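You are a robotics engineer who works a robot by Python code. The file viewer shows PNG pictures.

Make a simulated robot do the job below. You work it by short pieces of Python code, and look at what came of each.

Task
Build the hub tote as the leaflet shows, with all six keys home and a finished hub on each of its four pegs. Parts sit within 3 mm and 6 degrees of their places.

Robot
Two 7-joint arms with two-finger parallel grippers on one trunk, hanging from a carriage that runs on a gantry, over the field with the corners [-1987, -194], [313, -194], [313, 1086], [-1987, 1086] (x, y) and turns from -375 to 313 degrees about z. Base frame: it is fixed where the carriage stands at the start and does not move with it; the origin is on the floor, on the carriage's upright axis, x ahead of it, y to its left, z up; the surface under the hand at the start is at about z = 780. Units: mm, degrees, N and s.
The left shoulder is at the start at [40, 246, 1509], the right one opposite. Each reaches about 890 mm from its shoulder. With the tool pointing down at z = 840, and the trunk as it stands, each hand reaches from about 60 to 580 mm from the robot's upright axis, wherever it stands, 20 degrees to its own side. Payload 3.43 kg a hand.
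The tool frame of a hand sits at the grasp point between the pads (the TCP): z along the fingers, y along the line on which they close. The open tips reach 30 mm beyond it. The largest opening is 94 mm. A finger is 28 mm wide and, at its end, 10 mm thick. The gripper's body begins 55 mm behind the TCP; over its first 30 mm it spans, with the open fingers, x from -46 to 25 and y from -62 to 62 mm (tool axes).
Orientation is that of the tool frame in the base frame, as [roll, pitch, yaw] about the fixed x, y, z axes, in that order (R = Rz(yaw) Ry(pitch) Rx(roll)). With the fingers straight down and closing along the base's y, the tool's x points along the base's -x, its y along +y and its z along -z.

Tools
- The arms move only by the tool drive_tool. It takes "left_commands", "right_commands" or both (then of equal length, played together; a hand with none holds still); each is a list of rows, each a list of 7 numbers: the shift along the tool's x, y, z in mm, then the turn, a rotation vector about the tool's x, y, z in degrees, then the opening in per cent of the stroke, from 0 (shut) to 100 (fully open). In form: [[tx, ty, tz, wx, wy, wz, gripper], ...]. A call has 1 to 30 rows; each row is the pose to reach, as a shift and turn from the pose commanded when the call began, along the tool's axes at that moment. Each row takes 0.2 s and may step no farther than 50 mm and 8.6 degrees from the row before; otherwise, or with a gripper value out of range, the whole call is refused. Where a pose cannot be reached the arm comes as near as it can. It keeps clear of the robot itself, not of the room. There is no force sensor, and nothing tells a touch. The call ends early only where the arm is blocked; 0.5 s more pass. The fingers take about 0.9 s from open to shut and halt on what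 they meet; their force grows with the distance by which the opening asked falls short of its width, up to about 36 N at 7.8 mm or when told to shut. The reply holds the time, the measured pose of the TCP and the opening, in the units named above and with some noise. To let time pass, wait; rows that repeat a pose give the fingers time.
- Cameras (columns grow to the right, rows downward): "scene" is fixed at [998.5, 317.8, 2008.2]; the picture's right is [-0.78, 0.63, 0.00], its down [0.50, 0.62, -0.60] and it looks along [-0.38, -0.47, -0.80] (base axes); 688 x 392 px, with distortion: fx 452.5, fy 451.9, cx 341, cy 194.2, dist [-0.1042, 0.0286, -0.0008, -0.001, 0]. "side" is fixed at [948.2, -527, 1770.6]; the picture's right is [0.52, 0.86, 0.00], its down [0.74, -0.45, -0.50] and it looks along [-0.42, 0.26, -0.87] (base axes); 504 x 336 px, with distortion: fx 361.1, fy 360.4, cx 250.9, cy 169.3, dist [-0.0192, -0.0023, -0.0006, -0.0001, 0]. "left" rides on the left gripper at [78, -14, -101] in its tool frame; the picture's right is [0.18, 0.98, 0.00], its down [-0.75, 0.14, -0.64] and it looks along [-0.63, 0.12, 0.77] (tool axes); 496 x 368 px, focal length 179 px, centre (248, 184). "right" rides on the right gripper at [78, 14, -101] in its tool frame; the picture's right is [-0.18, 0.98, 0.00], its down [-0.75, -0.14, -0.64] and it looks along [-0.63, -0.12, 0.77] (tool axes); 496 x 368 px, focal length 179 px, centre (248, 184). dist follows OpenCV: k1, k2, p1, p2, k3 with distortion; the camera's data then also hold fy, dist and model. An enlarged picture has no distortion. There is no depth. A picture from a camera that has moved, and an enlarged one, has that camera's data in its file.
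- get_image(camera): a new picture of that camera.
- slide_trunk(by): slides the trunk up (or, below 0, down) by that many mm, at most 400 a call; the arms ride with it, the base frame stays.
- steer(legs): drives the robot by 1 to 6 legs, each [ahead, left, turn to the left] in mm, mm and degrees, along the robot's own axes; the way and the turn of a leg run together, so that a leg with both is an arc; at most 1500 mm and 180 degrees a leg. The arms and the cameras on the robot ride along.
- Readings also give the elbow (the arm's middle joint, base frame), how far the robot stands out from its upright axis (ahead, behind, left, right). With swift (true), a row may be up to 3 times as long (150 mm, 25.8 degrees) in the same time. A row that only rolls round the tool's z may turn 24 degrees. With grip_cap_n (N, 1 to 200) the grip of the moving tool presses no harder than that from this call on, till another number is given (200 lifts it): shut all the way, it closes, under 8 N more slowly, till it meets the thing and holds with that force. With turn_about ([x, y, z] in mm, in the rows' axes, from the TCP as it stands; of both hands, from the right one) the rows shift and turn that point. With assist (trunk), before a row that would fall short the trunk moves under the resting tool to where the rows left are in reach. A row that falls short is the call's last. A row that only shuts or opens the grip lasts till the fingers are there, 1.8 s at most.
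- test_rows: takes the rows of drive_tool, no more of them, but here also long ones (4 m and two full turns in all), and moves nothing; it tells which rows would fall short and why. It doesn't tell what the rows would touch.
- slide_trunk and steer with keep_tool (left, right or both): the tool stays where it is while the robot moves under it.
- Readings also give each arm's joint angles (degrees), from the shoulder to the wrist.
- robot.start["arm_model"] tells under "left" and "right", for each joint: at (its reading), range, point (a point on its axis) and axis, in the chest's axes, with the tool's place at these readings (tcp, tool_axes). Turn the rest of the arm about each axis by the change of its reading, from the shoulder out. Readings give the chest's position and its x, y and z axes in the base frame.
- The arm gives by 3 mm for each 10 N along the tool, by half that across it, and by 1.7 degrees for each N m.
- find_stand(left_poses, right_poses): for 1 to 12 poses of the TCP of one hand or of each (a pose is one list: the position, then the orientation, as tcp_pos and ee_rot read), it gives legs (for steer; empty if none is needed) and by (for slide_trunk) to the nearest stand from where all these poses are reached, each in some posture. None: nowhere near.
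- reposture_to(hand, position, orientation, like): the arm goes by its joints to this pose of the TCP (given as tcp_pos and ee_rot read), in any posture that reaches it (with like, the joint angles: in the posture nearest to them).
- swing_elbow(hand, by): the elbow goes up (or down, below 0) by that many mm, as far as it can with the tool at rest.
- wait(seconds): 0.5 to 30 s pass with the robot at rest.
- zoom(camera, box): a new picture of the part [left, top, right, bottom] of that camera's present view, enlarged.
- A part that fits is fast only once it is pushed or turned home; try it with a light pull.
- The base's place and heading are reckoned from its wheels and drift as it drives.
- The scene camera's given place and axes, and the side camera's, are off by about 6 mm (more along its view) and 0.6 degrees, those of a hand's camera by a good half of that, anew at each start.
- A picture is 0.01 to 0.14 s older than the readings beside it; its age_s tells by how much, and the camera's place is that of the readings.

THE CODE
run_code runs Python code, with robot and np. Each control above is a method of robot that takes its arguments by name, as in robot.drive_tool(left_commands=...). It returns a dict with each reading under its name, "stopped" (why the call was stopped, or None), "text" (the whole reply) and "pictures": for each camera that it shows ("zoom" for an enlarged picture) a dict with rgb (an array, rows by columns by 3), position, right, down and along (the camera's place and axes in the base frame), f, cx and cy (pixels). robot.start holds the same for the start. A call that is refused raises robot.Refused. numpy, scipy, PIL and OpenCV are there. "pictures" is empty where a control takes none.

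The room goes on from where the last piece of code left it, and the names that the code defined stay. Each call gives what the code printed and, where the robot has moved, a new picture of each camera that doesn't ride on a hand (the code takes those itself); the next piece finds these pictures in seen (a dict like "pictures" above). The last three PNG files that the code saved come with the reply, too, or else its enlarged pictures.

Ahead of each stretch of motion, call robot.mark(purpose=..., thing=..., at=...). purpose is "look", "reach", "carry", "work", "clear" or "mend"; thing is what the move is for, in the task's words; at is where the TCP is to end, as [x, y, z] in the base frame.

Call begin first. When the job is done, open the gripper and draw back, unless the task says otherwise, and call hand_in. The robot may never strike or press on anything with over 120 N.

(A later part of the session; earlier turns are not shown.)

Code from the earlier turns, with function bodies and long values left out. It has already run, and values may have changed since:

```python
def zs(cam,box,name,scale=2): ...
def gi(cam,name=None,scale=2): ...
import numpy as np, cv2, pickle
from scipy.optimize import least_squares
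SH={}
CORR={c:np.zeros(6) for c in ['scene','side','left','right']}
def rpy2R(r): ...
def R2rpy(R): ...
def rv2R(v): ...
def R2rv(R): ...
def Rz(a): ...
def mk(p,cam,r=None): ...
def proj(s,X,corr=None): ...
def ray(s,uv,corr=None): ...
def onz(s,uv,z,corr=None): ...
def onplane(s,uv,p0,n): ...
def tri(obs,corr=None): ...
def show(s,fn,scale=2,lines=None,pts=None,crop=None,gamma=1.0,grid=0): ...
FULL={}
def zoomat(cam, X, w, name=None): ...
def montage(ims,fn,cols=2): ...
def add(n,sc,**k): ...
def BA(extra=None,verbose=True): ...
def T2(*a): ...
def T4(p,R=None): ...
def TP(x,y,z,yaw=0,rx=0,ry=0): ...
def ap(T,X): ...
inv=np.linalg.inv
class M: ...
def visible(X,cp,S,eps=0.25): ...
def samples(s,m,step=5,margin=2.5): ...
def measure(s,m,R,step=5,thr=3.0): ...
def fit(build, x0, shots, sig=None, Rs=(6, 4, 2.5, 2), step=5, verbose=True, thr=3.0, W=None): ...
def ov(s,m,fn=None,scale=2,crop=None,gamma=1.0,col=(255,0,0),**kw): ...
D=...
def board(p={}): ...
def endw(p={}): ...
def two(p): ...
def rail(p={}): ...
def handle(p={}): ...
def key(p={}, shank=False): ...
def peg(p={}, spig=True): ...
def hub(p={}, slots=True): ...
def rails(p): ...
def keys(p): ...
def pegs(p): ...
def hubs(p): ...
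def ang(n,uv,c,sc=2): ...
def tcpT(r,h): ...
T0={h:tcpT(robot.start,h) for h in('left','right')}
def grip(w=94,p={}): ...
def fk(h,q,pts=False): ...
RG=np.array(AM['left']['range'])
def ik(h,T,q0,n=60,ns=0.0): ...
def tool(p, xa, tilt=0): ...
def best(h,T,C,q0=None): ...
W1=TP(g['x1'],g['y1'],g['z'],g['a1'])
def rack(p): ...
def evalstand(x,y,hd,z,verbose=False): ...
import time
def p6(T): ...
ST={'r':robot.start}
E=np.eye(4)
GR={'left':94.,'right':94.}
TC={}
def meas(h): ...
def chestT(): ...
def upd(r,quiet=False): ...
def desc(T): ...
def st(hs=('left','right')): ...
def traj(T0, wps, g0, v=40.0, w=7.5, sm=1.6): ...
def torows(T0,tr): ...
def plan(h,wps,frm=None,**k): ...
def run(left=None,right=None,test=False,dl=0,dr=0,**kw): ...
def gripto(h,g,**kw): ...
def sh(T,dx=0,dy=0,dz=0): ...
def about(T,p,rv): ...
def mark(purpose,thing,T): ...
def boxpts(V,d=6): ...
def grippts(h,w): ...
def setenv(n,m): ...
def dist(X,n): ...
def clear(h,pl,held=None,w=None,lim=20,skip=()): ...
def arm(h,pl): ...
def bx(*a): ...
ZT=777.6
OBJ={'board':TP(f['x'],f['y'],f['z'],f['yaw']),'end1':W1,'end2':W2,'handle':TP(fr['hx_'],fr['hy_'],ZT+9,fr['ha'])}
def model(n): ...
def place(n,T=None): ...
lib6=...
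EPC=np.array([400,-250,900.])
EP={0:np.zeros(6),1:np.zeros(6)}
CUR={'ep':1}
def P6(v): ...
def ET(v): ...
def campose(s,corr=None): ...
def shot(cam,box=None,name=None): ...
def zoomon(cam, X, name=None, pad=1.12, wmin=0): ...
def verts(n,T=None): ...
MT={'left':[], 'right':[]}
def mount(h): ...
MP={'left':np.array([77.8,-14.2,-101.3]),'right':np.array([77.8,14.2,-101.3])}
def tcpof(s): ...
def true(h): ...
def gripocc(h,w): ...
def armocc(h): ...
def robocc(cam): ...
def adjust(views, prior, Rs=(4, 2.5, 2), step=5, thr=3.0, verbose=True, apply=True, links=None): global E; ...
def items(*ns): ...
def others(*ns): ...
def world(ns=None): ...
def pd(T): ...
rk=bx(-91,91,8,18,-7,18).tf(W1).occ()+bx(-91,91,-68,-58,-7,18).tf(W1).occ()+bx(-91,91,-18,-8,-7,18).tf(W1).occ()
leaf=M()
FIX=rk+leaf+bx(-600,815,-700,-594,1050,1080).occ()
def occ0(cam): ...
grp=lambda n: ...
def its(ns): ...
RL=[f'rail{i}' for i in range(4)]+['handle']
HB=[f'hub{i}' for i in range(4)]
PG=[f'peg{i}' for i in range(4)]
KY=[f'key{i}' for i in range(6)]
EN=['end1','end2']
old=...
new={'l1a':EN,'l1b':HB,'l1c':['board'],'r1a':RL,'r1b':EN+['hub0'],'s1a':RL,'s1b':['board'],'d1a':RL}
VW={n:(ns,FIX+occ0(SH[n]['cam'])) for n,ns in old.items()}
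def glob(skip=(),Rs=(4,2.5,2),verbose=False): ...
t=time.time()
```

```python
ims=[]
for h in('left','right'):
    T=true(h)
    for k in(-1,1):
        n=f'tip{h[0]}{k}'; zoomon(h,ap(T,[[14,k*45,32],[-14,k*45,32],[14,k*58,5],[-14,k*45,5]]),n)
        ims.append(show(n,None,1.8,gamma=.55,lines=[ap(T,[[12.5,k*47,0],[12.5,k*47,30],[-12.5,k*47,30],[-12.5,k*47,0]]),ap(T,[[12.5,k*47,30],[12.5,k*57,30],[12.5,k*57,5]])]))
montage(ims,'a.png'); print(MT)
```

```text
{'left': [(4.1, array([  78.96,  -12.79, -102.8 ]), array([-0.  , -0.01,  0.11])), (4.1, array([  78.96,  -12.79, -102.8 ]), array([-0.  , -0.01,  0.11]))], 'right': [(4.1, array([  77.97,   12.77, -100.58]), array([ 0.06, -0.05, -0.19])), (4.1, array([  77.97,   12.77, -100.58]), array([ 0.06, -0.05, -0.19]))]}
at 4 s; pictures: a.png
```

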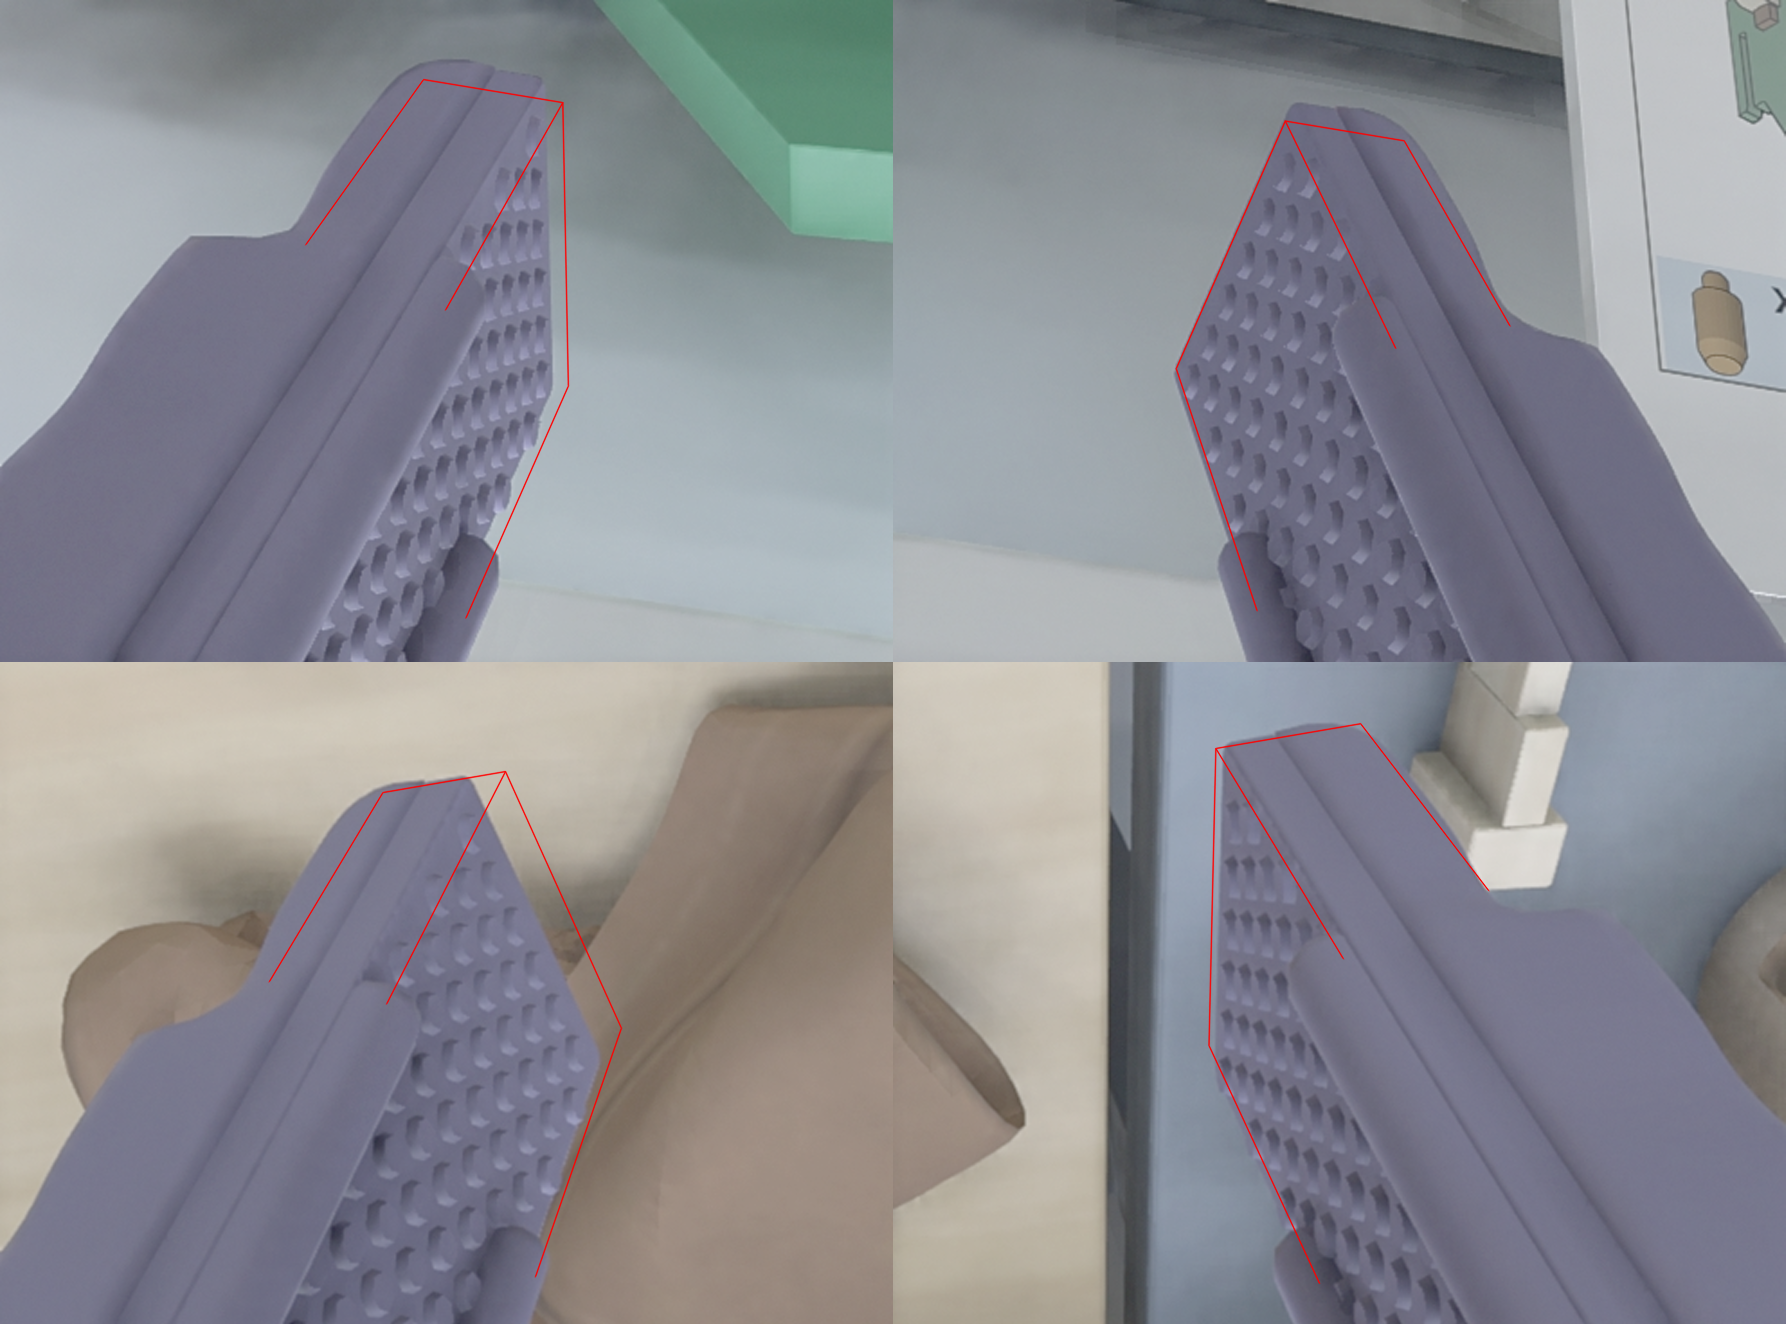

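```python
tips={'tipl-1':((543,77),(552,388)),'tipl1':((398,102),(281,374)),'tipr-1':((471,115),(600,394)),'tipr1':((330,80),(323,414))}
def rs(x):
    r=[]; corr={k:v.copy() for k,v in CORR.items()}; corr['left'][:3]=x[:3]; corr['right'][:3]=x[3:6]
    for n,(a,b) in tips.items():
        s=SH[n]; k=-1 if '-' in n else 1; T=tcpof(s)
        for sx,uv in((1,a),(-1,b)): r+=list((proj(s,ap(T,[sx*x[6],k*x[7],30]),corr)-np.array(uv)/1.8)/1.0)
    return np.r_[r,(x[6]-14)/0.5,(x[7]-47.05)/0.3]
o=least_squares(rs,np.r_[CORR['left'][:3],CORR['right'][:3],14,47]); print(o.x,o.fun,np.sqrt(np.diag(np.linalg.inv(o.jac.T@o.jac)))); print(CORR)
HE={'left':o.x[:3].copy(),'right':o.x[3:6].copy()}
```

```text
[ 0.68  0.1   0.03  1.09 -1.29  7.25 13.51 47.1 ] [ 0.23  0.06 -0.22  0.6   0.66 -0.31 -0.77 -0.36 -0.77 -0.94  0.74  1.07  0.45  1.42 -0.39 -1.61 -0.99  0.17] [0.07 0.17 0.98 0.07 0.16 0.93 0.1  0.3 ]
{'scene': array([ 1.2 , -1.73,  0.3 ,  0.72,  0.4 ,  0.08]), 'side': array([ 1.38, -2.82, -5.9 , -0.05,  0.27,  0.16]), 'left': array([ 0.06, -0.2 , -2.09,  0.21, -0.19,  0.22]), 'right': array([ 0.23,  0.58,  3.32,  0.13,  0.3 , -0.  ])}
at 4 s; pictures: none, as the robot has not moved
```

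```python
def glob(skip=(),Rs=(4,2.5,2),verbose=False):
    pr={}
    for c in('scene','side'): pr[c]=(np.array([4,4,7,.4,.4,.4])*3,np.zeros(6))
    for c in('left','right'): pr[c]=(np.array([.25,.3,1.0,.25,.25,.25]),np.r_[HE[c],0,0,0])
    for e in EP:
        if e>0: pr[f'E{e}']=(np.array([10,10,0,0,0,1.]),np.zeros(6))
    vs=[]; ln={}
    for n,(ns,occ) in VW.items():
        ns=[k for k in ns if k not in skip and (n,k) not in skip]
        if not ns: continue
        vs.append((SH[n],its(ns),occ))
        if 'nid' in SH[n]: pr[SH[n]['nid']]=(np.array([.15,.15,.15,.03,.03,.03]),np.zeros(6))
        for k in ns: pr[k]=[10,10,0,0,0,0 if k[:3]=='peg' else 3]; pr[grp(k)]=[0,0,10,0,0,0]; ln[k]=[grp(k)]
    o=adjust(vs,pr,Rs=Rs,links=ln,step=7,verbose=verbose)
    for k in ln: place(k,o[k])
    return o
D.update(Kw=11.8,Kt=3.8,Kh=15.6)
o=glob(Rs=(2,2)); print(CORR,EP)
for n in OBJ: print(n,pd(OBJ[n]))
TC['left']=true('left'); TC['right']=true('right'); print(desc(TC['left']),desc(TC['right']))
```

```text
{'scene': array([-1.36,  0.77,  1.73,  0.73,  0.49,  0.17]), 'side': array([ 1.31, -0.79, -3.95, -0.03,  0.32,  0.28]), 'left': array([ 0.55, -0.28,  0.94,  0.23, -0.29,  0.32]), 'right': array([ 1.26, -0.97,  5.54,  0.11,  0.24,  0.11])} {0: array([0., 0., 0., 0., 0., 0.]), 1: array([-0.14,  1.3 ,  0.  ,  0.  ,  0.  , -0.  ])}
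board [ 472.43 -271.35  810.69] yaw=-0.05 up=[0. 0.]
end1 [ 288.57 -493.06  784.84] yaw=5.61 up=[0. 0.]
end2 [ 296.03 -568.74  784.84] yaw=5.56 up=[0. 0.]
handle [ 135.47 -263.28  785.6 ] yaw=0.38 up=[0. 0.]
rail0 [ 296.45 -255.14  776.6 ] yaw=8.63 up=[0. 0.]
peg0 [ 703.13 -367.49  824.1 ] yaw=0.00 up=[0. 0.]
hub0 [ 109.31 -474.95  871.42] yaw=24.19 up=[0. 0.]
rail1 [ 211.07 -276.02  776.6 ] yaw=2.96 up=[0. 0.]
peg1 [ 663.17 -323.33  824.1 ] yaw=0.00 up=[0. 0.]
hub1 [  17.17 -491.73  871.42] yaw=84.01 up=[0. 0.]
rail2 [  99.63 -269.94  776.6 ] yaw=-0.12 up=[0. 0.]
peg2 [ 681.47 -223.29  824.1 ] yaw=0.00 up=[0. 0.]
hub2 [  14.24 -600.31  871.42] yaw=-3.75 up=[0. 0.]
rail3 [  26.94 -284.2   776.6 ] yaw=-6.03 up=[0. 0.]
peg3 [ 748.84 -131.31  824.1 ] yaw=0.00 up=[0. 0.]
hub3 [ 118.   -580.2   871.42] yaw=89.36 up=[0. 0.]
key0 [ 789.04 -381.82  818.64] yaw=0.08 up=[0. 0.]
key1 [ 789.15 -335.74  818.64] yaw=0.01 up=[0. 0.]
key2 [ 789.31 -289.65  818.64] yaw=-0.17 up=[0. 0.]
key3 [ 789.46 -243.63  818.64] yaw=-0.09 up=[0. 0.]
key4 [ 789.57 -197.51  818.64] yaw=-0.29 up=[0. 0.]
key5 [ 789.76 -151.49  818.64] yaw=-0.27 up=[0. 0.]
p=[ 311.72 -519.1  1126.6 ] xa=91.00 tilt=-0.01 side=0.07 p=[-149.39 -295.47 1056.79] xa=91.20 tilt=-0.09 side=-0.05
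at 4 s; pictures: none, as the robot has not moved
```

```python
ZT=777.6
B=OBJ['board']; GL=tool(ap(B,[50,-133,0])+[0,0,11],89.95)
GRr=tool(ap(OBJ['end1'],[0,0,160]),5.61)
mark('reach','floor board of the tote',GL)
r=upd(robot.slide_trunk(by=-80)); TC['left']=true('left'); TC['right']=true('right'); st()
pl=plan('left',[(tool([440,-420,1040],90),{'g':50}),sh(GL,0,0,110),(sh(GL,0,0,45),{'v':30})])
pr=plan('right',[(tool([0,-380,1030],60),{'g':40}),sh(GRr,-40,10,100),(sh(GRr,0,0,85),{'v':25})])
clear('left',pl,lim=35); clear('right',pr,lim=35); arm('left',pl); arm('right',pr); run(pl,pr,test=True)
```

```text
left p=[ 310.83 -521.69 1046.7 ] xa=91.10 tilt=-0.00 side=0.00 w 94.1 q [29.9, -11.5, -29.9, 76.1, 18.2, -108.3, 14.0]
right p=[-148.55 -295.35  979.1 ] xa=91.10 tilt=0.00 side=-0.00 w 94.1 q [-11.3, 73.6, -10.9, 110.2, -74.2, -22.8, 106.9]
t 5.7 chest [305.3, 13.2, 1428.3] base [305.0, 14.1, -89.0]
left 12 rows; near: {'finger-end1': (29.9, 2), 'finger-end2': (32.5, 0), 'body-sill': (30.4, 0), 'finger-board': (25.8, 11)}
right 16 rows; near: {'finger-end1': (15.0, 15)}
left ik err 3.0 margin 0.0 q [ -1.06   0.11  -7.82  90.91  11.41 -89.84  -4.75] elbow [ 548.99  -45.49 1088.97]
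right ik err 182.8 margin 0.0 q [  21.29  -10.9   -21.06   85.42   -5.93 -109.25  114.61] elbow [ 137.74 -175.92 1130.91]
test 16 rows: left hand would fall short: row 4, 5, 6 (row 4: the arm would meet the robot's body; short by 9.0 mm and 0.0 degrees; another posture of the arm reaches the last pose; with assist the robot looks for a place from which the rows are in reach)
right hand would fall short: row 7, 8, 9, 10, 11, 12, 13, 14, 15, 16 (row 7: joint 5, 7 at its end (1 is at the shoulder); short by 37.0 mm and 7.0 degrees; the last pose is in reach with the trunk moved by -300.0 mm; with assist the robot looks for a place from which the rows are in reach)
at 6 s; pictures: scene, side
```

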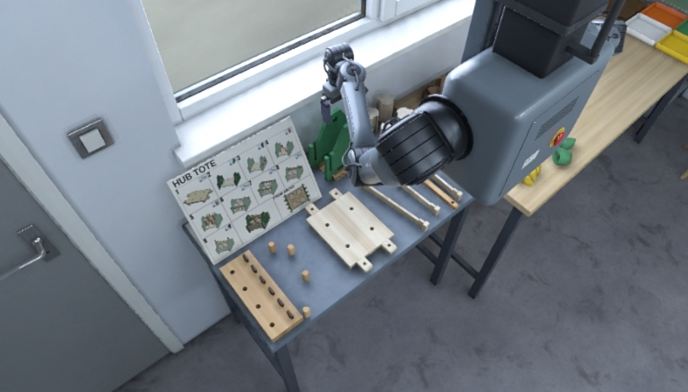

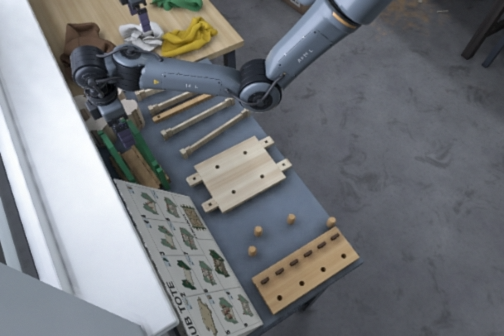

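```python
lib7=r'''
def swivel(h,q):
    T,Ps,Ax=fk(h,q,True); s,e,w=Ps[1],Ps[3],Ps[5]; a=(w-s)/np.linalg.norm(w-s); v=e-s-a*((e-s)@a)
    d=np.array([-.35,0,-1.]); d=d-a*(d@a); d/=np.linalg.norm(d); o=np.cross(a,d)*(1 if h=='left' else -1)
    return np.degrees(np.arctan2(v@o,v@d))
def iks(h,Tl,sw,q0,n=40):
    q=np.array(q0,float)
    for it in range(n):
        Tt,Ps,Ax=fk(h,q,True); s0=swivel(h,q)
        e=np.r_[Tl[:3,3]-Tt[:3,3],200*np.radians(R2rv(Tl[:3,:3]@Tt[:3,:3].T)),100*np.radians((sw-s0+180)%360-180)]
        if np.linalg.norm(e)<0.1: break
        js=[(swivel(h,q+np.eye(7)[i]*.1)-s0)/.1*100 for i in range(4)]+[0,0,0]
        J=np.r_[np.cross(Ax,Tt[:3,3]-Ps).T,200*Ax.T,[js]]; dq=np.degrees(J.T@np.linalg.solve(J@J.T+9*np.eye(7),e)); q=q+dq*min(1,20/np.abs(dq).max()); q[3]=max(q[3],12)
    q[6]=(q[6]+180)%360-180
    return q,np.linalg.norm(e)
def fam(h,T,C=None,sws=(0,15,30,45,60,75,90)):
    C=chestT() if C is None else C; Tl=inv(C)@T; q=np.array([20,10,0,80,0,-70,0.]); out={}
    for sw in sws:
        q,e=iks(h,Tl,sw,q); mg=np.minimum(q-RG[:,0],RG[:,1]-q); out[sw]=q.copy()
        print('  ',sw,np.round(q).astype(int),'mg',int(mg.min()),'j',mg.argmin()+1,'elbow',np.round(ap(C,fk(h,q,True)[1][3])).astype(int),'' if e<1 else f'ERR {e:.0f}')
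    return out
'''
open('lib7.py','w').write(lib7); exec(lib7)
for h in TC: print(h,swivel(h,ST['r'][h+'_joint angles']))
for n,h,T in[('tenon0','left',GL),('tenon1','left',tool([625,-195,822],180)),('rear','left',tool([296,-552,936],5.6)),('w2p','left',tool([635,-245,930],90)),('key0','left',tool([812,-381,835],0,23)),('kq','left',tool([325,-195,840],180,23)),('kp','left',tool([625,-195,840],0,23)),
   ('front5','right',GRr),('front185','right',tool(GRr[:3,3],185.6)),('w1p','right',tool([335,-245,938],90))]:
    print(n); fam(h,T)
```

```text
left 11.877487101744917
right 87.76759018243244
tenon0
   0 [  0  -1  -6  82   9 -82  -4] mg 21 j 2 elbow [ 542  -52 1090] 
   15 [  4   7  -6  79 -44 -79  47] mg 29 j 2 elbow [ 591  -76 1095] 
   30 [ 10  14 -15  74 -62 -72  72] mg 22 j 5 elbow [ 629 -109 1109] 
   45 [ 16  21 -28  73 -67 -62  87] mg 16 j 5 elbow [ 660 -136 1127] 
   60 [ 24  26 -43  73 -68 -52  99] mg 16 j 5 elbow [ 687 -164 1151] 
   75 [ 32  31 -60  73 -65 -42 108] mg 18 j 5 elbow [ 705 -194 1179] 
   90 [ 43  33 -78  75 -61 -32 118] mg 22 j 5 elbow [ 715 -226 1211] 
tenon1
   0 [-31  -3  19 108 -29 -76  99] mg 19 j 2 elbow [ 539  131 1124] 
   15 [-31   9  14 106 -50 -71 130] mg 31 j 2 elbow [ 608  125 1126] 
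   30 [-30  20   6 105 -57 -65 149] mg 23 j 7 elbow [ 671  111 1138] 
   45 [-27  32  -5 105 -57 -59 163] mg 9 j 7 elbow [ 727   87 1157] 
   60 [-22  43 -17 106 -55 -53 174] mg -2 j 7 elbow [ 776   52 1182] 
   75 [ -13   53  -35  106  -50  -47 -175] mg -2 j 7 elbow [ 813    6 1211] 
   90 [   5   61  -60  107  -44  -42 -165] mg 7 j 7 elbow [ 836  -48 1242] 
rear
   0 [ 29 -15 -11  58 -39 -91 -30] mg 8 j 2 elbow [ 465 -209 1159] ERR 44
   15 [ 34 -15 -21  50  -9 -87 -51] mg 8 j 2 elbow [ 458 -230 1177] ERR 5
   30 [ 42 -13 -23  40 -42 -81 -19] mg 10 j 2 elbow [ 472 -263 1204] 
   45 [ 47 -12 -27  33 -52 -74  -7] mg 11 j 2 elbow [ 474 -282 1224] 
   60 [ 51 -12 -33  28 -57 -68   0] mg 11 j 2 elbow [ 473 -294 1242] 
   75 [ 54 -12 -38  24 -60 -62   4] mg 11 j 2 elbow [ 469 -302 1256] 
   90 [ 57 -13 -43  21 -62 -57   8] mg 10 j 2 elbow [ 463 -308 1268] 
w2p
   0 [-26  -1   9 122  23 -97 -32] mg 18 j 6 elbow [ 547  101 1111] 
   15 [ -23   13   -7  120   63 -101  -52] mg 14 j 6 elbow [ 624   83 1112] 
   30 [ -18   26  -20  117   88 -107  -61] mg -4 j 5 elbow [ 690   48 1125] 
   45 [ -10   37  -34  115  105 -114  -64] mg -20 j 5 elbow [ 740    8 1146] 
   60 [   0   45  -50  113  117 -121  -62] mg -33 j 5 elbow [ 776  -35 1173] 
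   75 [  13   51  -70  111  127 -127  -59] mg -43 j 5 elbow [ 798  -80 1201] 
   90 [  30   53  -92  110  136 -133  -55] mg -52 j 5 elbow [ 806 -127 1229] 
key0
   0 [ 23  22  52  37 -65 -81 -82] mg 19 j 5 elbow [ 703 -154 1154] 
   15 [ 23  26  44  32 -70 -74 -74] mg 14 j 5 elbow [ 722 -155 1166] 
   30 [ 24  30  35  28 -73 -65 -69] mg 11 j 5 elbow [ 737 -158 1178] 
   45 [ 25  33  25  25 -75 -57 -64] mg 9 j 5 elbow [ 748 -162 1189] 
   60 [ 27  35  15  23 -76 -47 -60] mg 8 j 5 elbow [ 756 -168 1199] 
   75 [ 29  37   2  22 -76 -37 -56] mg 7 j 5 elbow [ 762 -175 1209] 
   90 [ 32  40 -13  21 -76 -24 -50] mg 7 j 5 elbow [ 767 -182 1219] 
kq
   0 [ -1 -16 -63  63 115 -70  41] mg -30 j 5 elbow [ 434  -33 1110] 
   15 [  9 -16 -74  53 135 -86  28] mg -51 j 5 elbow [ 429  -79 1116] 
   30 [ 11 -15 -80  52 136 -90  31] mg -52 j 5 elbow [ 434  -90 1117] ERR 32
   45 [  17  -13  -98   55  138 -103   42] mg -54 j 5 elbow [ 447 -113 1118] ERR 59
   60 [  25    0 -109   75   89 -119  100] mg -4 j 5 elbow [ 526 -156 1117] 
   75 [  33   -5 -123   69  104 -133   95] mg -19 j 5 elbow [ 499 -189 1137] 
   90 [  39  -10 -136   64  113 -146   95] mg -31 j 6 elbow [ 473 -211 1157] 
kp
   0 [ -13    1   41   91 -107  -62  -28] mg -23 j 5 elbow [ 578   36 1094] 
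   15 [-19   9  30  94 -96 -52 -26] mg -12 j 5 elbow [ 621   66 1107] 
   30 [-24  19  20  97 -86 -43 -23] mg -2 j 5 elbow [ 672   82 1127] 
   45 [-26  30   9  99 -76 -34 -18] mg 7 j 5 elbow [ 724   84 1154] 
   60 [-27  41  -2 100 -66 -26 -12] mg 17 j 5 elbow [ 773   70 1186] 
   75 [-23  53 -16 102 -55 -19  -5] mg 28 j 5 elbow [ 816   41 1223] 
   90 [-13  64 -36 104 -44 -13   2] mg 40 j 4 elbow [ 847   -2 1260] 
front5
   0 [ 28 -15 -33  60  74 -94  47] mg 7 j 2 elbow [ 168 -203 1156] 
   15 [ 27 -10 -43  66  76 -99  52] mg 7 j 5 elbow [ 143 -200 1146] ERR 19
   30 [  51  -12  -81   24  123 -150   20] mg -38 j 5 elbow [ 164 -285 1229] ERR 36
   45 [  52  -10  -82   27  123 -150   22] mg -38 j 5 elbow [ 152 -290 1229] ERR 49
   60 [  54   -8  -86   31  123 -153   25] mg -38 j 5 elbow [ 141 -297 1233] ERR 61
   75 [  61  -11 -127   19  130 -194   38] mg -78 j 6 elbow [ 155 -307 1255] ERR 55
   90 [  64  -11 -127   20  130 -194   37] mg -78 j 6 elbow [ 154 -314 1265] ERR 81
front185
   0 [ 26 -15  -1  65 -80 -99  -8] mg 4 j 5 elbow [ 149 -200 1147] ERR 22
   15 [ 29 -11 -10  61 -71 -95  -9] mg 12 j 2 elbow [ 133 -216 1153] 
   30 [ 36  -8 -18  53 -86 -85  11] mg -2 j 5 elbow [ 118 -249 1174] 
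   45 [ 41  -3 -31  52 -89 -73  20] mg -4 j 5 elbow [ 101 -269 1190] 
   60 [ 46   0 -44  53 -88 -60  27] mg -3 j 5 elbow [  84 -288 1207] 
   75 [ 52   4 -59  54 -85 -46  33] mg 0 j 5 elbow [  71 -306 1229] 
   90 [ 58   6 -74  57 -81 -32  39] mg 3 j 5 elbow [  63 -324 1257] 
w1p
   0 [ -12   -8  -30  105  -56 -105   85] mg 9 j 6 elbow [ 122   11 1096] 
   15 [  -6    4  -48  108   -7 -101   56] mg 13 j 6 elbow [  56  -17 1088] 
   30 [   7    9  -69  106   46 -104   25] mg 11 j 6 elbow [  34  -83 1093] 
   45 [  21    9  -86  101   81 -112    7] mg 3 j 6 elbow [  42 -153 1111] 
   60 [  32    7 -100   97   99 -121    1] mg -15 j 5 elbow [  55 -207 1138] 
   75 [  42    4 -112   94  112 -131    1] mg -27 j 5 elbow [  72 -250 1169] 
   90 [  51   -1 -123   91  121 -140    4] mg -37 j 5 elbow [  95 -281 1201]
at 6 s; pictures: none, as the robot has not moved
```

```python
lib8=r'''
MIR=np.diag([1,-1,1.,1]); SHO=np.array([40,246.2,0]); ELB=np.array([31.26,0,-338.8])
def _Ry(a): c,s=np.cos(a),np.sin(a); return np.array([[c,0,s],[0,1,0],[-s,0,c]])
def _Rx(a): c,s=np.cos(a),np.sin(a); return np.array([[1,0,0],[0,c,-s],[0,s,c]])
RT0=np.diag([-1,1,-1.])
def sols(h,Tl,q5s=np.arange(-84,84.1,4)):
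    if h=='right': Tl=MIR@Tl@MIR
    tz=Tl[:3,2]; W=Tl[:3,3]-190*tz-SHO; L=np.linalg.norm(W); a=W/L; out=[]
    for q5 in q5s:
        R5=_Rx(np.radians(q5)); v=np.array([-31.26,0,-283.])+R5@[0,0,-78.2]
        k=(L*L-ELB@ELB-v@v)/2; A=ELB[0]*v[0]+ELB[2]*v[2]; Bq=-ELB[0]*v[2]+ELB[2]*v[0]; n=np.hypot(A,Bq)
        if abs(k)>n: continue
        q4=np.arctan2(Bq,A)+np.arccos(k/n); R4=_Ry(-q4); w=ELB+R4@v; w/=np.linalg.norm(w); ax=R4@R5@[0,-1,0]
        e1=ax-w*(ax@w); m=np.linalg.norm(e1); e1/=m; u=tz-a*(tz@a); mu=np.linalg.norm(u); u/=mu; c=-(ax@w)*(tz@a)/(m*mu)
        if abs(c)>1: continue
        for sg in(1,-1):
            f1=c*u+sg*np.sqrt(1-c*c)*np.cross(a,u); Rs=np.array([a,f1,np.cross(a,f1)]).T@np.array([w,e1,np.cross(w,e1)])
            q2=np.arcsin(-Rs[1,2]); q1=-np.arctan2(Rs[0,2],Rs[2,2]); q3=np.arctan2(Rs[1,0],Rs[1,1])
            Q=(Rs@R4@R5).T@Tl[:3,:3]@RT0.T; q6=-np.arctan2(Q[0,2],Q[2,2]); q7=np.arctan2(Q[1,0],Q[1,1])
            q=np.degrees([q1,q2,q3,q4,np.radians(q5),q6,q7])
            if (q>=RG[:,0]).all() and (q<=RG[:,1]).all():
                Pp=np.array([SHO,SHO+Rs@ELB,SHO+Rs@(ELB+R4@[-31.26,0,-283.]),SHO+W])
                if h=='right': Pp[:,1]*=-1
                out.append((q,Pp))
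    return out
TRK=[np.array([-94,-165,-330.]),np.array([140,165,100.])]
def selfd(Pp):
    t=np.linspace(0,1,6)[:,None]; X=np.r_[(Pp[0]*(1-t)+Pp[1]*t)[2:],Pp[1]*(1-t)+Pp[2]*t,Pp[3:4]]
    return np.linalg.norm(np.maximum(np.maximum(TRK[0]-X,X-TRK[1]),0),axis=1).min()
def qual(q,Pp):
    mg=np.minimum(q-RG[:,0],RG[:,1]-q); mg[3]=min(q[3]-18,144-q[3]); return min(mg.min(),(selfd(Pp)-50)/2)
def fam(h,T,C=None,n=100,step=12):
    C=chestT() if C is None else C; S=sols(h,inv(C)@T,np.arange(-84,84.1,step)); S.sort(key=lambda s:s[0][1])
    for q,Pp in S[:n]: print('  ',np.round(q).astype(int),'qual',int(qual(q,Pp)),'self',int(selfd(Pp)),'elbow',np.round(ap(C,Pp[1])).astype(int))
def bestq(h,T,C=None):
    C=chestT() if C is None else C; S=sols(h,inv(C)@T)
    if not S: return None,-99
    q,Pp=max(S,key=lambda s:qual(*s)); return q,qual(q,Pp)
'''
open('lib8.py','w').write(lib8); exec(lib8)
for h in TC:
    q=ST['r'][h+'_joint angles']; print(q,[np.round(s[0],1) for s in sols(h,inv(chestT())@TC[h],[q[4]])])
s=shot('scene',None,'tr'); C=chestT()
m=bx(-94,140,-165,165,-330,100).tf(C); show(s,'a.png',2,lines=[np.array(e) for e in m.E])
m=bx(-94,140,-165,165,-330,100); show('scene0','b.png',2,lines=[np.array(e)+[0,0,1508.5] for e in m.E])
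```

```text
[29.9, -11.5, -29.9, 76.1, 18.2, -108.3, 14.0] [array([  30. ,  -11.5,  -29.8,   76.2,   18.2, -108.5,   14. ])]
[-11.3, 73.6, -10.9, 110.2, -74.2, -22.8, 106.9] [array([-11.3,  73.7, -10.9, 110.2, -74.2, -22.8, 107. ])]
at 6 s; pictures: a.png, b.png
```

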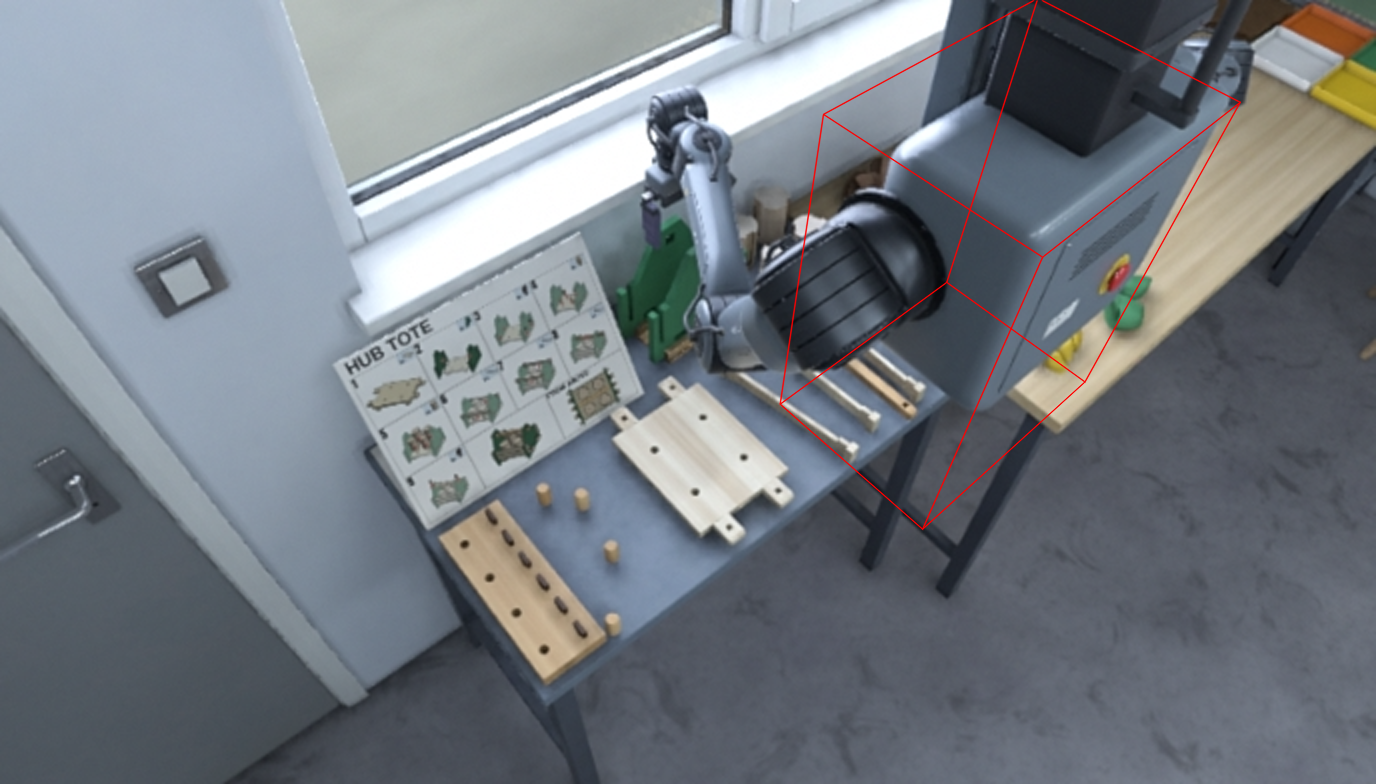

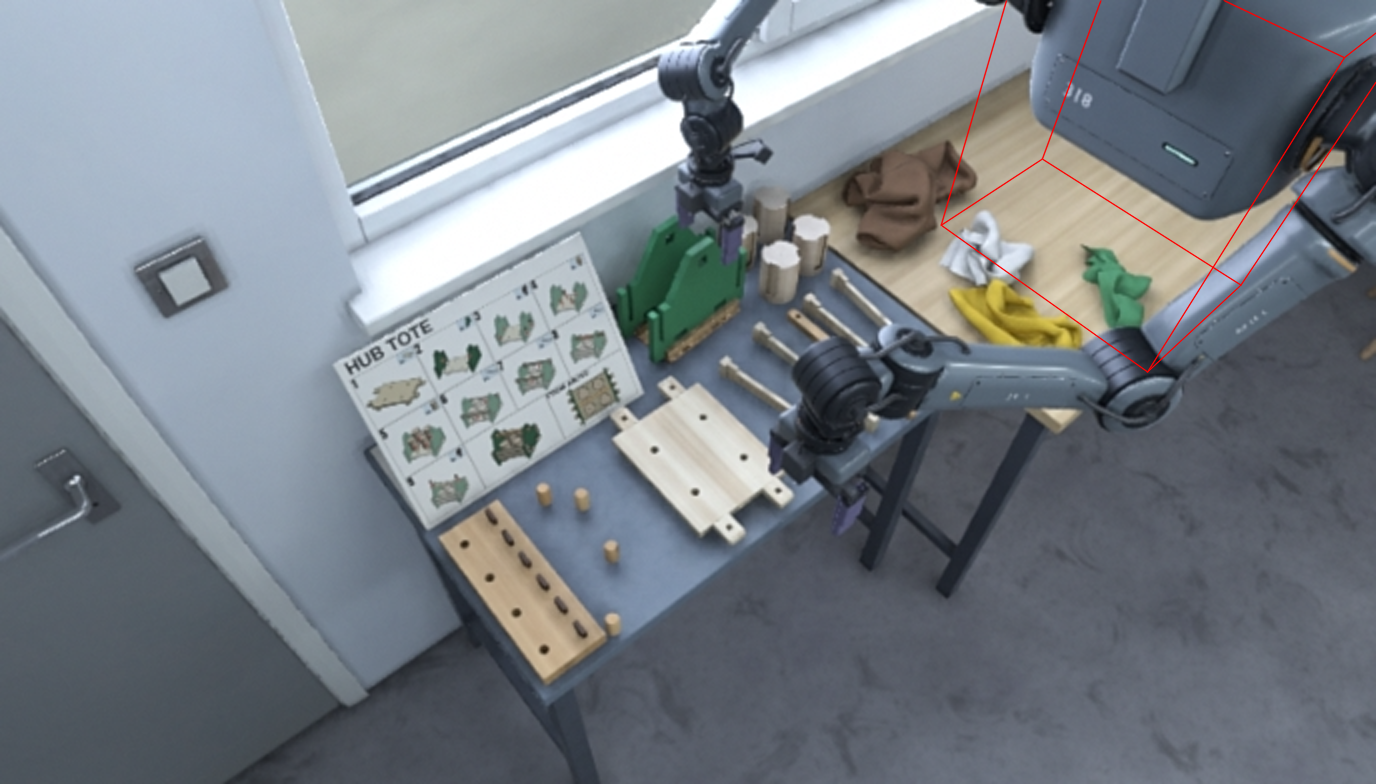

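```python
TRK=[np.array([-94,-150,-220.]),np.array([105,150,100.])]
T,Ps,Ax=fk('left',ST['r']['left_joint angles'],True); print('now',selfd(Ps[[1,3,4,5]]))
for n,h,T in[('tenon0','left',GL),('tenon1','left',tool([625,-195,822],180)),('rear','left',tool([296,-552,936],5.6)),('w2p','left',tool([635,-245,930],90)),('key0','left',tool([812,-381,835],0,23)),('kq','left',tool([325,-195,840],180,23)),('kp','left',tool([625,-195,840],0,23)),
   ('front5','right',GRr),('front185','right',tool(GRr[:3,3],185.6)),('w1p','right',tool([335,-245,938],90))]:
    print(n); fam(h,T,step=21)
```

```text
now 63.85381375983163
tenon0
   [  8 -17   5  74  63 -70 -66] qual -5 self 38 elbow [ 457  -99 1111]
   [  3  -7  -5  79  42 -80 -37] qual 9 self 68 elbow [ 507  -68 1094]
   [  0  -3  -7  82  21 -82 -15] qual 16 self 83 elbow [ 532  -55 1090]
   [  0   0  -6  83   0 -83   4] qual 22 self 94 elbow [ 550  -51 1089]
   [  1   3  -5  82 -21 -82  24] qual 25 self 101 elbow [ 567  -58 1090]
   [  4   7  -6  79 -42 -80  46] qual 29 self 110 elbow [ 589  -75 1094]
   [ 11  15 -17  74 -63 -70  75] qual 21 self 128 elbow [ 634 -113 1111]
   [  70   26 -127   79  -42  -10  143] qual 20 self 155 elbow [ 686 -307 1301]
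   [ 38  32 -71  74 -63 -36 114] qual 21 self 159 elbow [ 712 -213 1198]
tenon1
   [-22 -23  22 107  42 -74  18] qual -13 self 23 elbow [ 430   69 1124]
   [-28 -16  19 109  21 -76  44] qual -6 self 36 elbow [ 464  105 1125]
   [-31 -11  18 109   0 -77  67] qual 2 self 55 elbow [ 492  123 1126]
   [-31  -6  19 109 -21 -76  90] qual 14 self 79 elbow [ 524  130 1125]
   [-31   3  17 107 -42 -74 116] qual 25 self 106 elbow [ 574  129 1124]
   [  70   49 -146  109  -21  -31 -136] qual 1 self 195 elbow [ 802 -226 1322]
   [  13   62  -70  107  -42  -40 -162] qual 10 self 210 elbow [ 839  -66 1252]
rear
   [  71  -20 -125   18  -63   19   53] qual 0 self 62 elbow [ 415 -309 1311]
   [ 35 -19 -22  47  21 -86 -78] qual 0 self 51 elbow [ 436 -227 1184]
   [ 34 -16 -22  49   0 -87 -59] qual 3 self 57 elbow [ 452 -229 1179]
   [ 37 -14 -21  47 -21 -86 -40] qual 6 self 62 elbow [ 463 -240 1184]
   [ 59 -13 -47  18 -63 -52  10] qual 0 self 75 elbow [ 457 -311 1278]
   [ 42 -13 -23  40 -42 -81 -19] qual 9 self 69 elbow [ 472 -264 1204]
w2p
   [-17 -20  35 122 -42 -98   1] qual -6 self 37 elbow [ 453   50 1110]
   [-22 -14  26 123 -21 -97  -9] qual 1 self 52 elbow [ 479   78 1111]
   [-25  -8  17 123   0 -96 -20] qual 10 self 71 elbow [ 509   95 1111]
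   [-26  -2   9 123  21 -97 -31] qual 18 self 92 elbow [ 543  101 1111]
   [-26   5   2 122  42 -98 -42] qual 16 self 108 elbow [ 581   97 1110]
   [ -23   13   -7  120   63 -101  -52] qual 14 self 126 elbow [ 625   82 1112]
   [ -19   24  -17  118   84 -106  -60] qual 0 self 147 elbow [ 678   55 1121]
   [ -5  54 -23 118 -84 -44 120] qual 0 self 203 elbow [ 820  -27 1219]
   [  86   61 -140  122  -42  -27  138] qual 7 self 211 elbow [ 843 -193 1392]
   [ 32  69 -73 120 -63 -34 128] qual 21 self 218 elbow [ 860 -101 1309]
key0
   [  22    7   55   57    0  -94 -143] qual 20 self 123 elbow [ 623 -161 1126]
   [  23    7   51   55   21  -94 -160] qual 11 self 123 elbow [ 623 -169 1131]
   [  22    9   58   55  -21  -94 -125] qual 21 self 127 elbow [ 632 -157 1127]
   [ 35  12  54  38  63 -83 159] qual 13 self 135 elbow [ 651 -219 1170]
   [  22   12   60   50  -42  -92 -106] qual 23 self 135 elbow [ 653 -156 1133]
   [ 23  20  53  38 -63 -83 -84] qual 20 self 153 elbow [ 697 -154 1151]
   [ 40  50 -68  38 -63  18 -21] qual 20 self 192 elbow [ 796 -180 1252]
   [  64   53 -130   55  -21   38   20] qual 16 self 199 elbow [ 813 -206 1314]
   [  53   54 -103   50  -42   32    1] qual 31 self 199 elbow [ 813 -189 1289]
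kq
   [  54  -13 -123   76  -84  -26  -78] qual 0 self 66 elbow [ 457 -274 1222]
   [  -2   -1  -48   82  -63 -109 -159] qual 5 self 80 elbow [ 526  -33 1089]
   [  17    6  -95   82   63 -109  116] qual 5 self 97 elbow [ 557 -119 1103]
   [  13    9  -87   87   42 -106  130] qual 8 self 103 elbow [ 573  -98 1098]
   [   6    9  -71   90    0 -104  158] qual 10 self 106 elbow [ 580  -63 1092]
   [   9   10  -79   89   21 -105  144] qual 10 self 107 elbow [ 581  -79 1094]
kp
   [ -12  -17   33  101   63 -102  170] qual -2 self 44 elbow [ 466   18 1101]
   [ 53 -16 118  97  84 -41  82] qual 0 self 78 elbow [ 488 -278 1215]
   [ -13  -10   24   97   84 -107  158] qual 0 self 69 elbow [ 507   25 1094]
   [ 70   0 145 101  63 -23  71] qual 2 self 118 elbow [ 576 -329 1287]
   [-24  22  17  97 -84 -41 -22] qual 0 self 149 elbow [ 684   84 1132]
   [-26  45  -6 101 -63 -23 -10] qual 21 self 190 elbow [ 787   63 1197]
   [-11  65 -39 104 -42 -12   3] qual 40 self 215 elbow [ 850   -8 1264]
   [  41   71 -107  105  -21   -6   17] qual 38 self 220 elbow [ 864  -99 1318]
front5
   [ 30 -19 -27  55  84 -88  34] qual -1 self 46 elbow [ 190 -209 1169]
   [ 26 -12 -34  64  63 -96  58] qual 2 self 54 elbow [ 153 -195 1146]
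   [ 27 -11 -11  64 -63 -96 163] qual 8 self 67 elbow [ 134 -204 1146]
   [ 22 -11 -14  70 -42 -96 144] qual 5 self 60 elbow [ 133 -183 1133]
   [ 23 -10 -32  70  42 -96  77] qual 4 self 58 elbow [ 137 -181 1133]
   [ 20 -10 -19  74 -21 -97 127] qual 4 self 59 elbow [ 130 -172 1127]
   [ 20  -9 -24  75   0 -97 111] qual 4 self 59 elbow [ 128 -168 1125]
   [ 21  -9 -28  74  21 -97  94] qual 4 self 59 elbow [ 130 -172 1127]
   [  90   -5 -140   70  -42   15 -103] qual 7 self 103 elbow [ 114 -365 1405]
   [  77    4 -113   64  -63   -1 -122] qual 21 self 114 elbow [  73 -359 1342]
   [  53    4  -62   55  -84  -43 -146] qual 0 self 105 elbow [  69 -310 1235]
front185
   [  30  -19  -27   55   84  -88 -146] qual -1 self 46 elbow [ 190 -209 1169]
   [  26  -12  -34   64   63  -96 -121] qual 2 self 54 elbow [ 153 -195 1146]
   [ 27 -11 -11  64 -63 -96 -17] qual 8 self 67 elbow [ 134 -204 1146]
   [ 22 -11 -14  70 -42 -96 -36] qual 5 self 60 elbow [ 133 -183 1133]
   [  23  -10  -32   70   42  -96 -103] qual 4 self 58 elbow [ 137 -181 1133]
   [ 20 -10 -19  74 -21 -97 -53] qual 4 self 59 elbow [ 130 -172 1127]
   [ 20  -9 -24  75   0 -97 -69] qual 4 self 59 elbow [ 128 -168 1125]
   [ 21  -9 -28  74  21 -97 -86] qual 4 self 59 elbow [ 130 -172 1127]
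   [ 34  -9 -15  55 -84 -88   7] qual 0 self 75 elbow [ 123 -242 1169]
   [  90   -5 -140   70  -42   15   77] qual 7 self 103 elbow [ 114 -365 1405]
   [  77    4 -113   64  -63   -1   59] qual 21 self 114 elbow [  73 -359 1342]
   [ 53   4 -62  55 -84 -43  34] qual 0 self 105 elbow [  69 -310 1235]
w1p
   [ -14  -20  -18  100  -84 -113   98] qual -14 self 21 elbow [ 183   17 1115]
   [  92  -15 -138  106  -42  -10 -153] qual 7 self 82 elbow [ 176 -350 1418]
   [ -12  -10  -27  104  -63 -107   88] qual 0 self 50 elbow [ 135   13 1099]
   [ -10   -4  -35  106  -42 -103   77] qual 11 self 72 elbow [  98    6 1092]
   [  76   -2 -121  104  -63  -20 -164] qual 7 self 103 elbow [ 104 -354 1333]
   [  -8    2  -43  108  -21 -102   64] qual 13 self 89 elbow [  71   -6 1089]
   [  -5    6  -51  108    0 -101   52] qual 13 self 99 elbow [  51  -23 1088]
   [   0    8  -59  108   21 -102   40] qual 13 self 104 elbow [  39  -47 1089]
   [  23    8  -88  100   84 -113    6] qual 0 self 103 elbow [  44 -162 1115]
   [   6    9  -67  106   42 -103   27] qual 11 self 106 elbow [  34  -76 1092]
   [  13    9  -77  104   63 -107   16] qual 8 self 106 elbow [  36 -113 1099]
at 6 s; pictures: none, as the robot has not moved
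```

```python
def tst(h,Ts,T0=None):
    T0=TC[h] if T0 is None else T0
    r=robot.test_rows(**{h+'_commands':torows(T0,[(T,GR[h]) for T in Ts])}); print(r['text'])
GRr=tool(ap(OBJ['end1'],[0,0,160]),185.61)
tst('right',[tool([0,-400,1030],130),sh(GRr,0,0,85),GRr,sh(GRr,0,0,50),tool([300,-380,995],230),tool([325,-245,995],270),tool([325,-245,938],270),tool([375,-245,938],270)])
tst('left',[tool([480,-470,1030],90),sh(GL,0,0,110),GL,tool([625,-300,822],135),tool([625,-195,822],180),tool([605,-195,950],180),tool([500,-400,1060],90),tool([296,-530,1030],5.6),tool([296,-550,936],5.6),tool([400,-430,1000],0),tool([540,-380,1000],20),tool([635,-245,1000],90),tool([635,-245,930],90),tool([590,-245,930],90)])
tst('left',[tool([520,-500,1040],90),sh(GL,0,0,110),GL])
```

```text
right hand would fall short: row 2, 3, 4, 5, 6, 7, 8 (row 2: the arm would meet the other arm; short by 50.0 mm and 9.0 degrees; the last pose is in reach with the trunk moved by 50.0 mm; with assist the robot looks for a place from which the rows are in reach)
left hand would fall short: row 1, 2, 5, 6, 7, 8, 9, 10, 11, 12, 13, 14 (row 1: the arm would meet the robot's body; short by 98.0 mm and 1.0 degrees; another posture of the arm reaches the last pose; with assist the robot looks for a place from which the rows are in reach)
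left hand would fall short: row 1, 2 (row 1: the arm would meet the robot's body; short by 127.0 mm and 0.0 degrees; another posture of the arm reaches the last pose; with assist the robot looks for a place from which the rows are in reach)
at 6 s; pictures: scene, side
```

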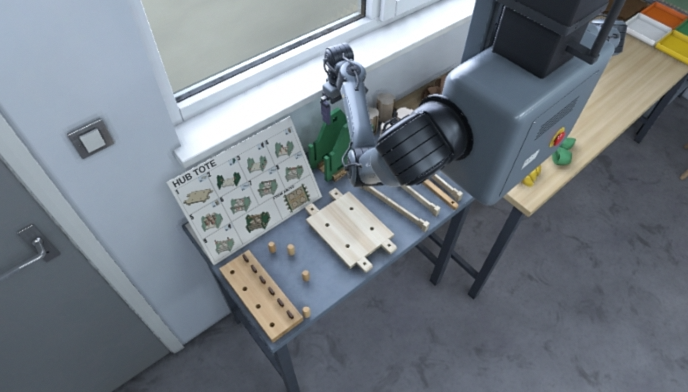

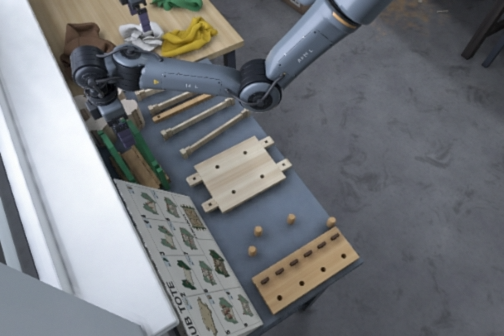

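```python
def sim(h,Ts,q0=None,T0=None,C=None,W=None,pr=True,ns=0.):
    C=chestT() if C is None else C; q=np.array(ST['r'][h+'_joint angles'] if q0 is None else q0,float); T0=C@fk(h,q); W=np.diag(W if W is not None else np.ones(7)); worst=99
    for T in Ts:
        d=inv(T0)@T; rv=R2rv(d[:3,:3]); n=int(max(np.linalg.norm(d[:3,3])/8,np.linalg.norm(rv)/2,1))+1; wq=99
        for k in range(1,n+2):
            Tl=inv(C)@T0@T4(d[:3,3]*min(k/n,1),rv2R(rv*min(k/n,1))); Tt,Ps,Ax=fk(h,q,True)
            e=np.r_[Tl[:3,3]-Tt[:3,3],200*np.radians(R2rv(Tl[:3,:3]@Tt[:3,:3].T))]; J=np.r_[np.cross(Ax,Tt[:3,3]-Ps).T,200*Ax.T]
            q=q+np.degrees(W@J.T@np.linalg.solve(J@W@J.T+25*np.eye(6),e)); wq=min(wq,qual(q,Ps[[1,3,4,5]]))
        if pr: print('  ',np.round(q).astype(int),'minqual',int(wq),'self',int(selfd(Ps[[1,3,4,5]])),'elbow',np.round(ap(C,Ps[3])).astype(int))
        T0=T; worst=min(worst,wq)
    return q,worst
sim('left',[T for T,g in pl[1]][:7]); print(); sim('right',[T for T,g in pr[1]][3:9])
Gf=lambda xa:tool(ap(OBJ['end1'],[0,0,160]),xa)
for n,h,T in[('front pre','left',sh(Gf(5.61),0,0,85)),('front','left',Gf(5.61)),('tenon -y','right',tool([422,-404,822],270)),('tenon end','right',tool([342,-195,822],180)),('rear','right',tool([296,-552,936],185.6))]:
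    print(n); fam(h,T,step=21)
```

```text
[  28  -10  -30   79   18 -110   14] minqual 5 self 66 elbow [ 481 -204 1150]
   [  25   -7  -30   86   18 -112   13] minqual 3 self 71 elbow [ 500 -186 1135]
   [  20   -3  -29   94   18 -114   11] minqual 0 self 79 elbow [ 522 -163 1121]
   [  16    0  -28  101   18 -116   10] minqual 0 self 89 elbow [ 543 -139 1110]
   [  11    3  -25  106   18 -116    7] minqual -1 self 98 elbow [ 560 -115 1101]
   [   7    5  -22  107   18 -114    4] minqual 0 self 102 elbow [ 569  -93 1096]
   [   4    5  -19  106   18 -109    0] minqual 2 self 103 elbow [ 571  -75 1093]

   [  17   56  -24  111 -100  -31  147] minqual -15 self 205 elbow [-211 -123 1244]
   [  25   50  -29  110 -105  -32  160] minqual -21 self 196 elbow [-189 -155 1233]
   [  30   45  -33  108 -109  -33  172] minqual -25 self 187 elbow [-166 -183 1225]
   [  35   40  -37  105 -111  -35  183] minqual -27 self 178 elbow [-142 -209 1220]
   [  39   36  -40  102 -112  -36  193] minqual -28 self 168 elbow [-117 -232 1219]
   [  42   31  -43   98 -113  -37  203] minqual -30 self 159 elbow [ -91 -253 1220]
front pre
   [  25  -20  -12   75  -42 -109  -26] qual -5 self 39 elbow [ 433 -185 1155]
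   [  24  -17  -20   78  -21 -108  -41] qual -3 self 43 elbow [ 448 -181 1146]
   [  25  -14  -27   79    0 -107  -55] qual 0 self 50 elbow [ 461 -184 1144]
   [  27  -11  -34   78   21 -108  -70] qual 4 self 58 elbow [ 471 -193 1146]
   [ 102  -10 -139   75  -42   23   95] qual 8 self 91 elbow [ 477 -349 1473]
   [  30  -10  -42   75   42 -109  -85] qual 5 self 64 elbow [ 475 -208 1155]
   [  35  -10  -49   70   63 -112 -100] qual 2 self 66 elbow [ 475 -228 1170]
   [  91   -3 -119   70  -63   10   80] qual 19 self 104 elbow [ 512 -358 1418]
   [ 73   0 -87  61 -84 -16  64] qual 0 self 106 elbow [ 529 -346 1332]
front
   [  29  -20  -32   55   63  -90 -111] qual -4 self 41 elbow [ 422 -196 1167]
   [ 26 -16 -34  63  42 -93 -90] qual -2 self 44 elbow [ 446 -185 1150]
   [ 24 -14 -32  67  21 -94 -72] qual -1 self 47 elbow [ 459 -178 1141]
   [ 27 -13 -20  63 -42 -93 -20] qual 4 self 59 elbow [ 468 -197 1150]
   [ 24 -13 -23  67 -21 -94 -38] qual 1 self 53 elbow [ 467 -182 1141]
   [ 23 -13 -28  68   0 -94 -55] qual 0 self 50 elbow [ 465 -176 1139]
   [  89  -13 -141   63  -42   20   90] qual 5 self 87 elbow [ 464 -348 1396]
   [ 32 -13 -19  55 -63 -90   1] qual 7 self 64 elbow [ 472 -224 1167]
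   [  77   -6 -115   55  -63    2   69] qual 17 self 95 elbow [ 496 -345 1340]
tenon -y
   [  19  -23  -36   45   21  -72 -158] qual -19 self 11 elbow [ 209 -149 1147]
   [  20  -18  -40   47    0  -74 -136] qual -11 self 26 elbow [ 186 -161 1140]
   [  25  -15  -43   45  -21  -72 -114] qual -4 self 40 elbow [ 174 -183 1147]
   [ 33 -15 -52  37 -42 -63 -89] qual 1 self 53 elbow [ 174 -221 1171]
tenon end
   [  70  -17 -144   90  -42  -19  109] qual 2 self 70 elbow [ 184 -318 1295]
   [-13  -6 -54  86  63 -74 -98] qual 4 self 59 elbow [ 119   29 1099]
   [ -9   3 -60  90  42 -81 -71] qual 19 self 89 elbow [  71    6 1090]
   [  47    3 -111   86  -63  -41   82] qual 21 self 96 elbow [  77 -271 1188]
   [ -7   6 -60  92  21 -82 -50] qual 25 self 100 elbow [  48   -5 1089]
   [ -5   8 -58  93   0 -83 -30] qual 27 self 105 elbow [  36  -16 1089]
   [ 11   9 -65  86 -63 -74  38] qual 21 self 105 elbow [  37 -111 1099]
   [  2   9 -57  90 -42 -81  10] qual 28 self 106 elbow [  33  -58 1090]
   [ -3   9 -57  92 -21 -82 -11] qual 28 self 107 elbow [  32  -32 1089]
rear
   [  34  -18  -20   49   42  -85 -110] qual 0 self 51 elbow [ 181 -230 1181]
   [ 31 -15 -21  54  21 -88 -90] qual 4 self 58 elbow [ 160 -223 1166]
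   [ 31 -13 -20  56   0 -89 -71] qual 7 self 64 elbow [ 147 -223 1162]
   [  84  -11 -144   49  -42   27   70] qual 2 self 89 elbow [ 150 -353 1369]
   [ 33 -11 -18  54 -21 -88 -53] qual 9 self 68 elbow [ 138 -233 1166]
   [ 37 -10 -18  49 -42 -85 -33] qual 12 self 74 elbow [ 130 -253 1181]
   [  74   -8 -116   36  -63    9   46] qual 15 self 90 elbow [ 139 -345 1325]
   [ 47  -7 -28  36 -63 -72  -8] qual 16 self 84 elbow [ 120 -292 1220]
at 6 s; pictures: none, as the robot has not moved
```

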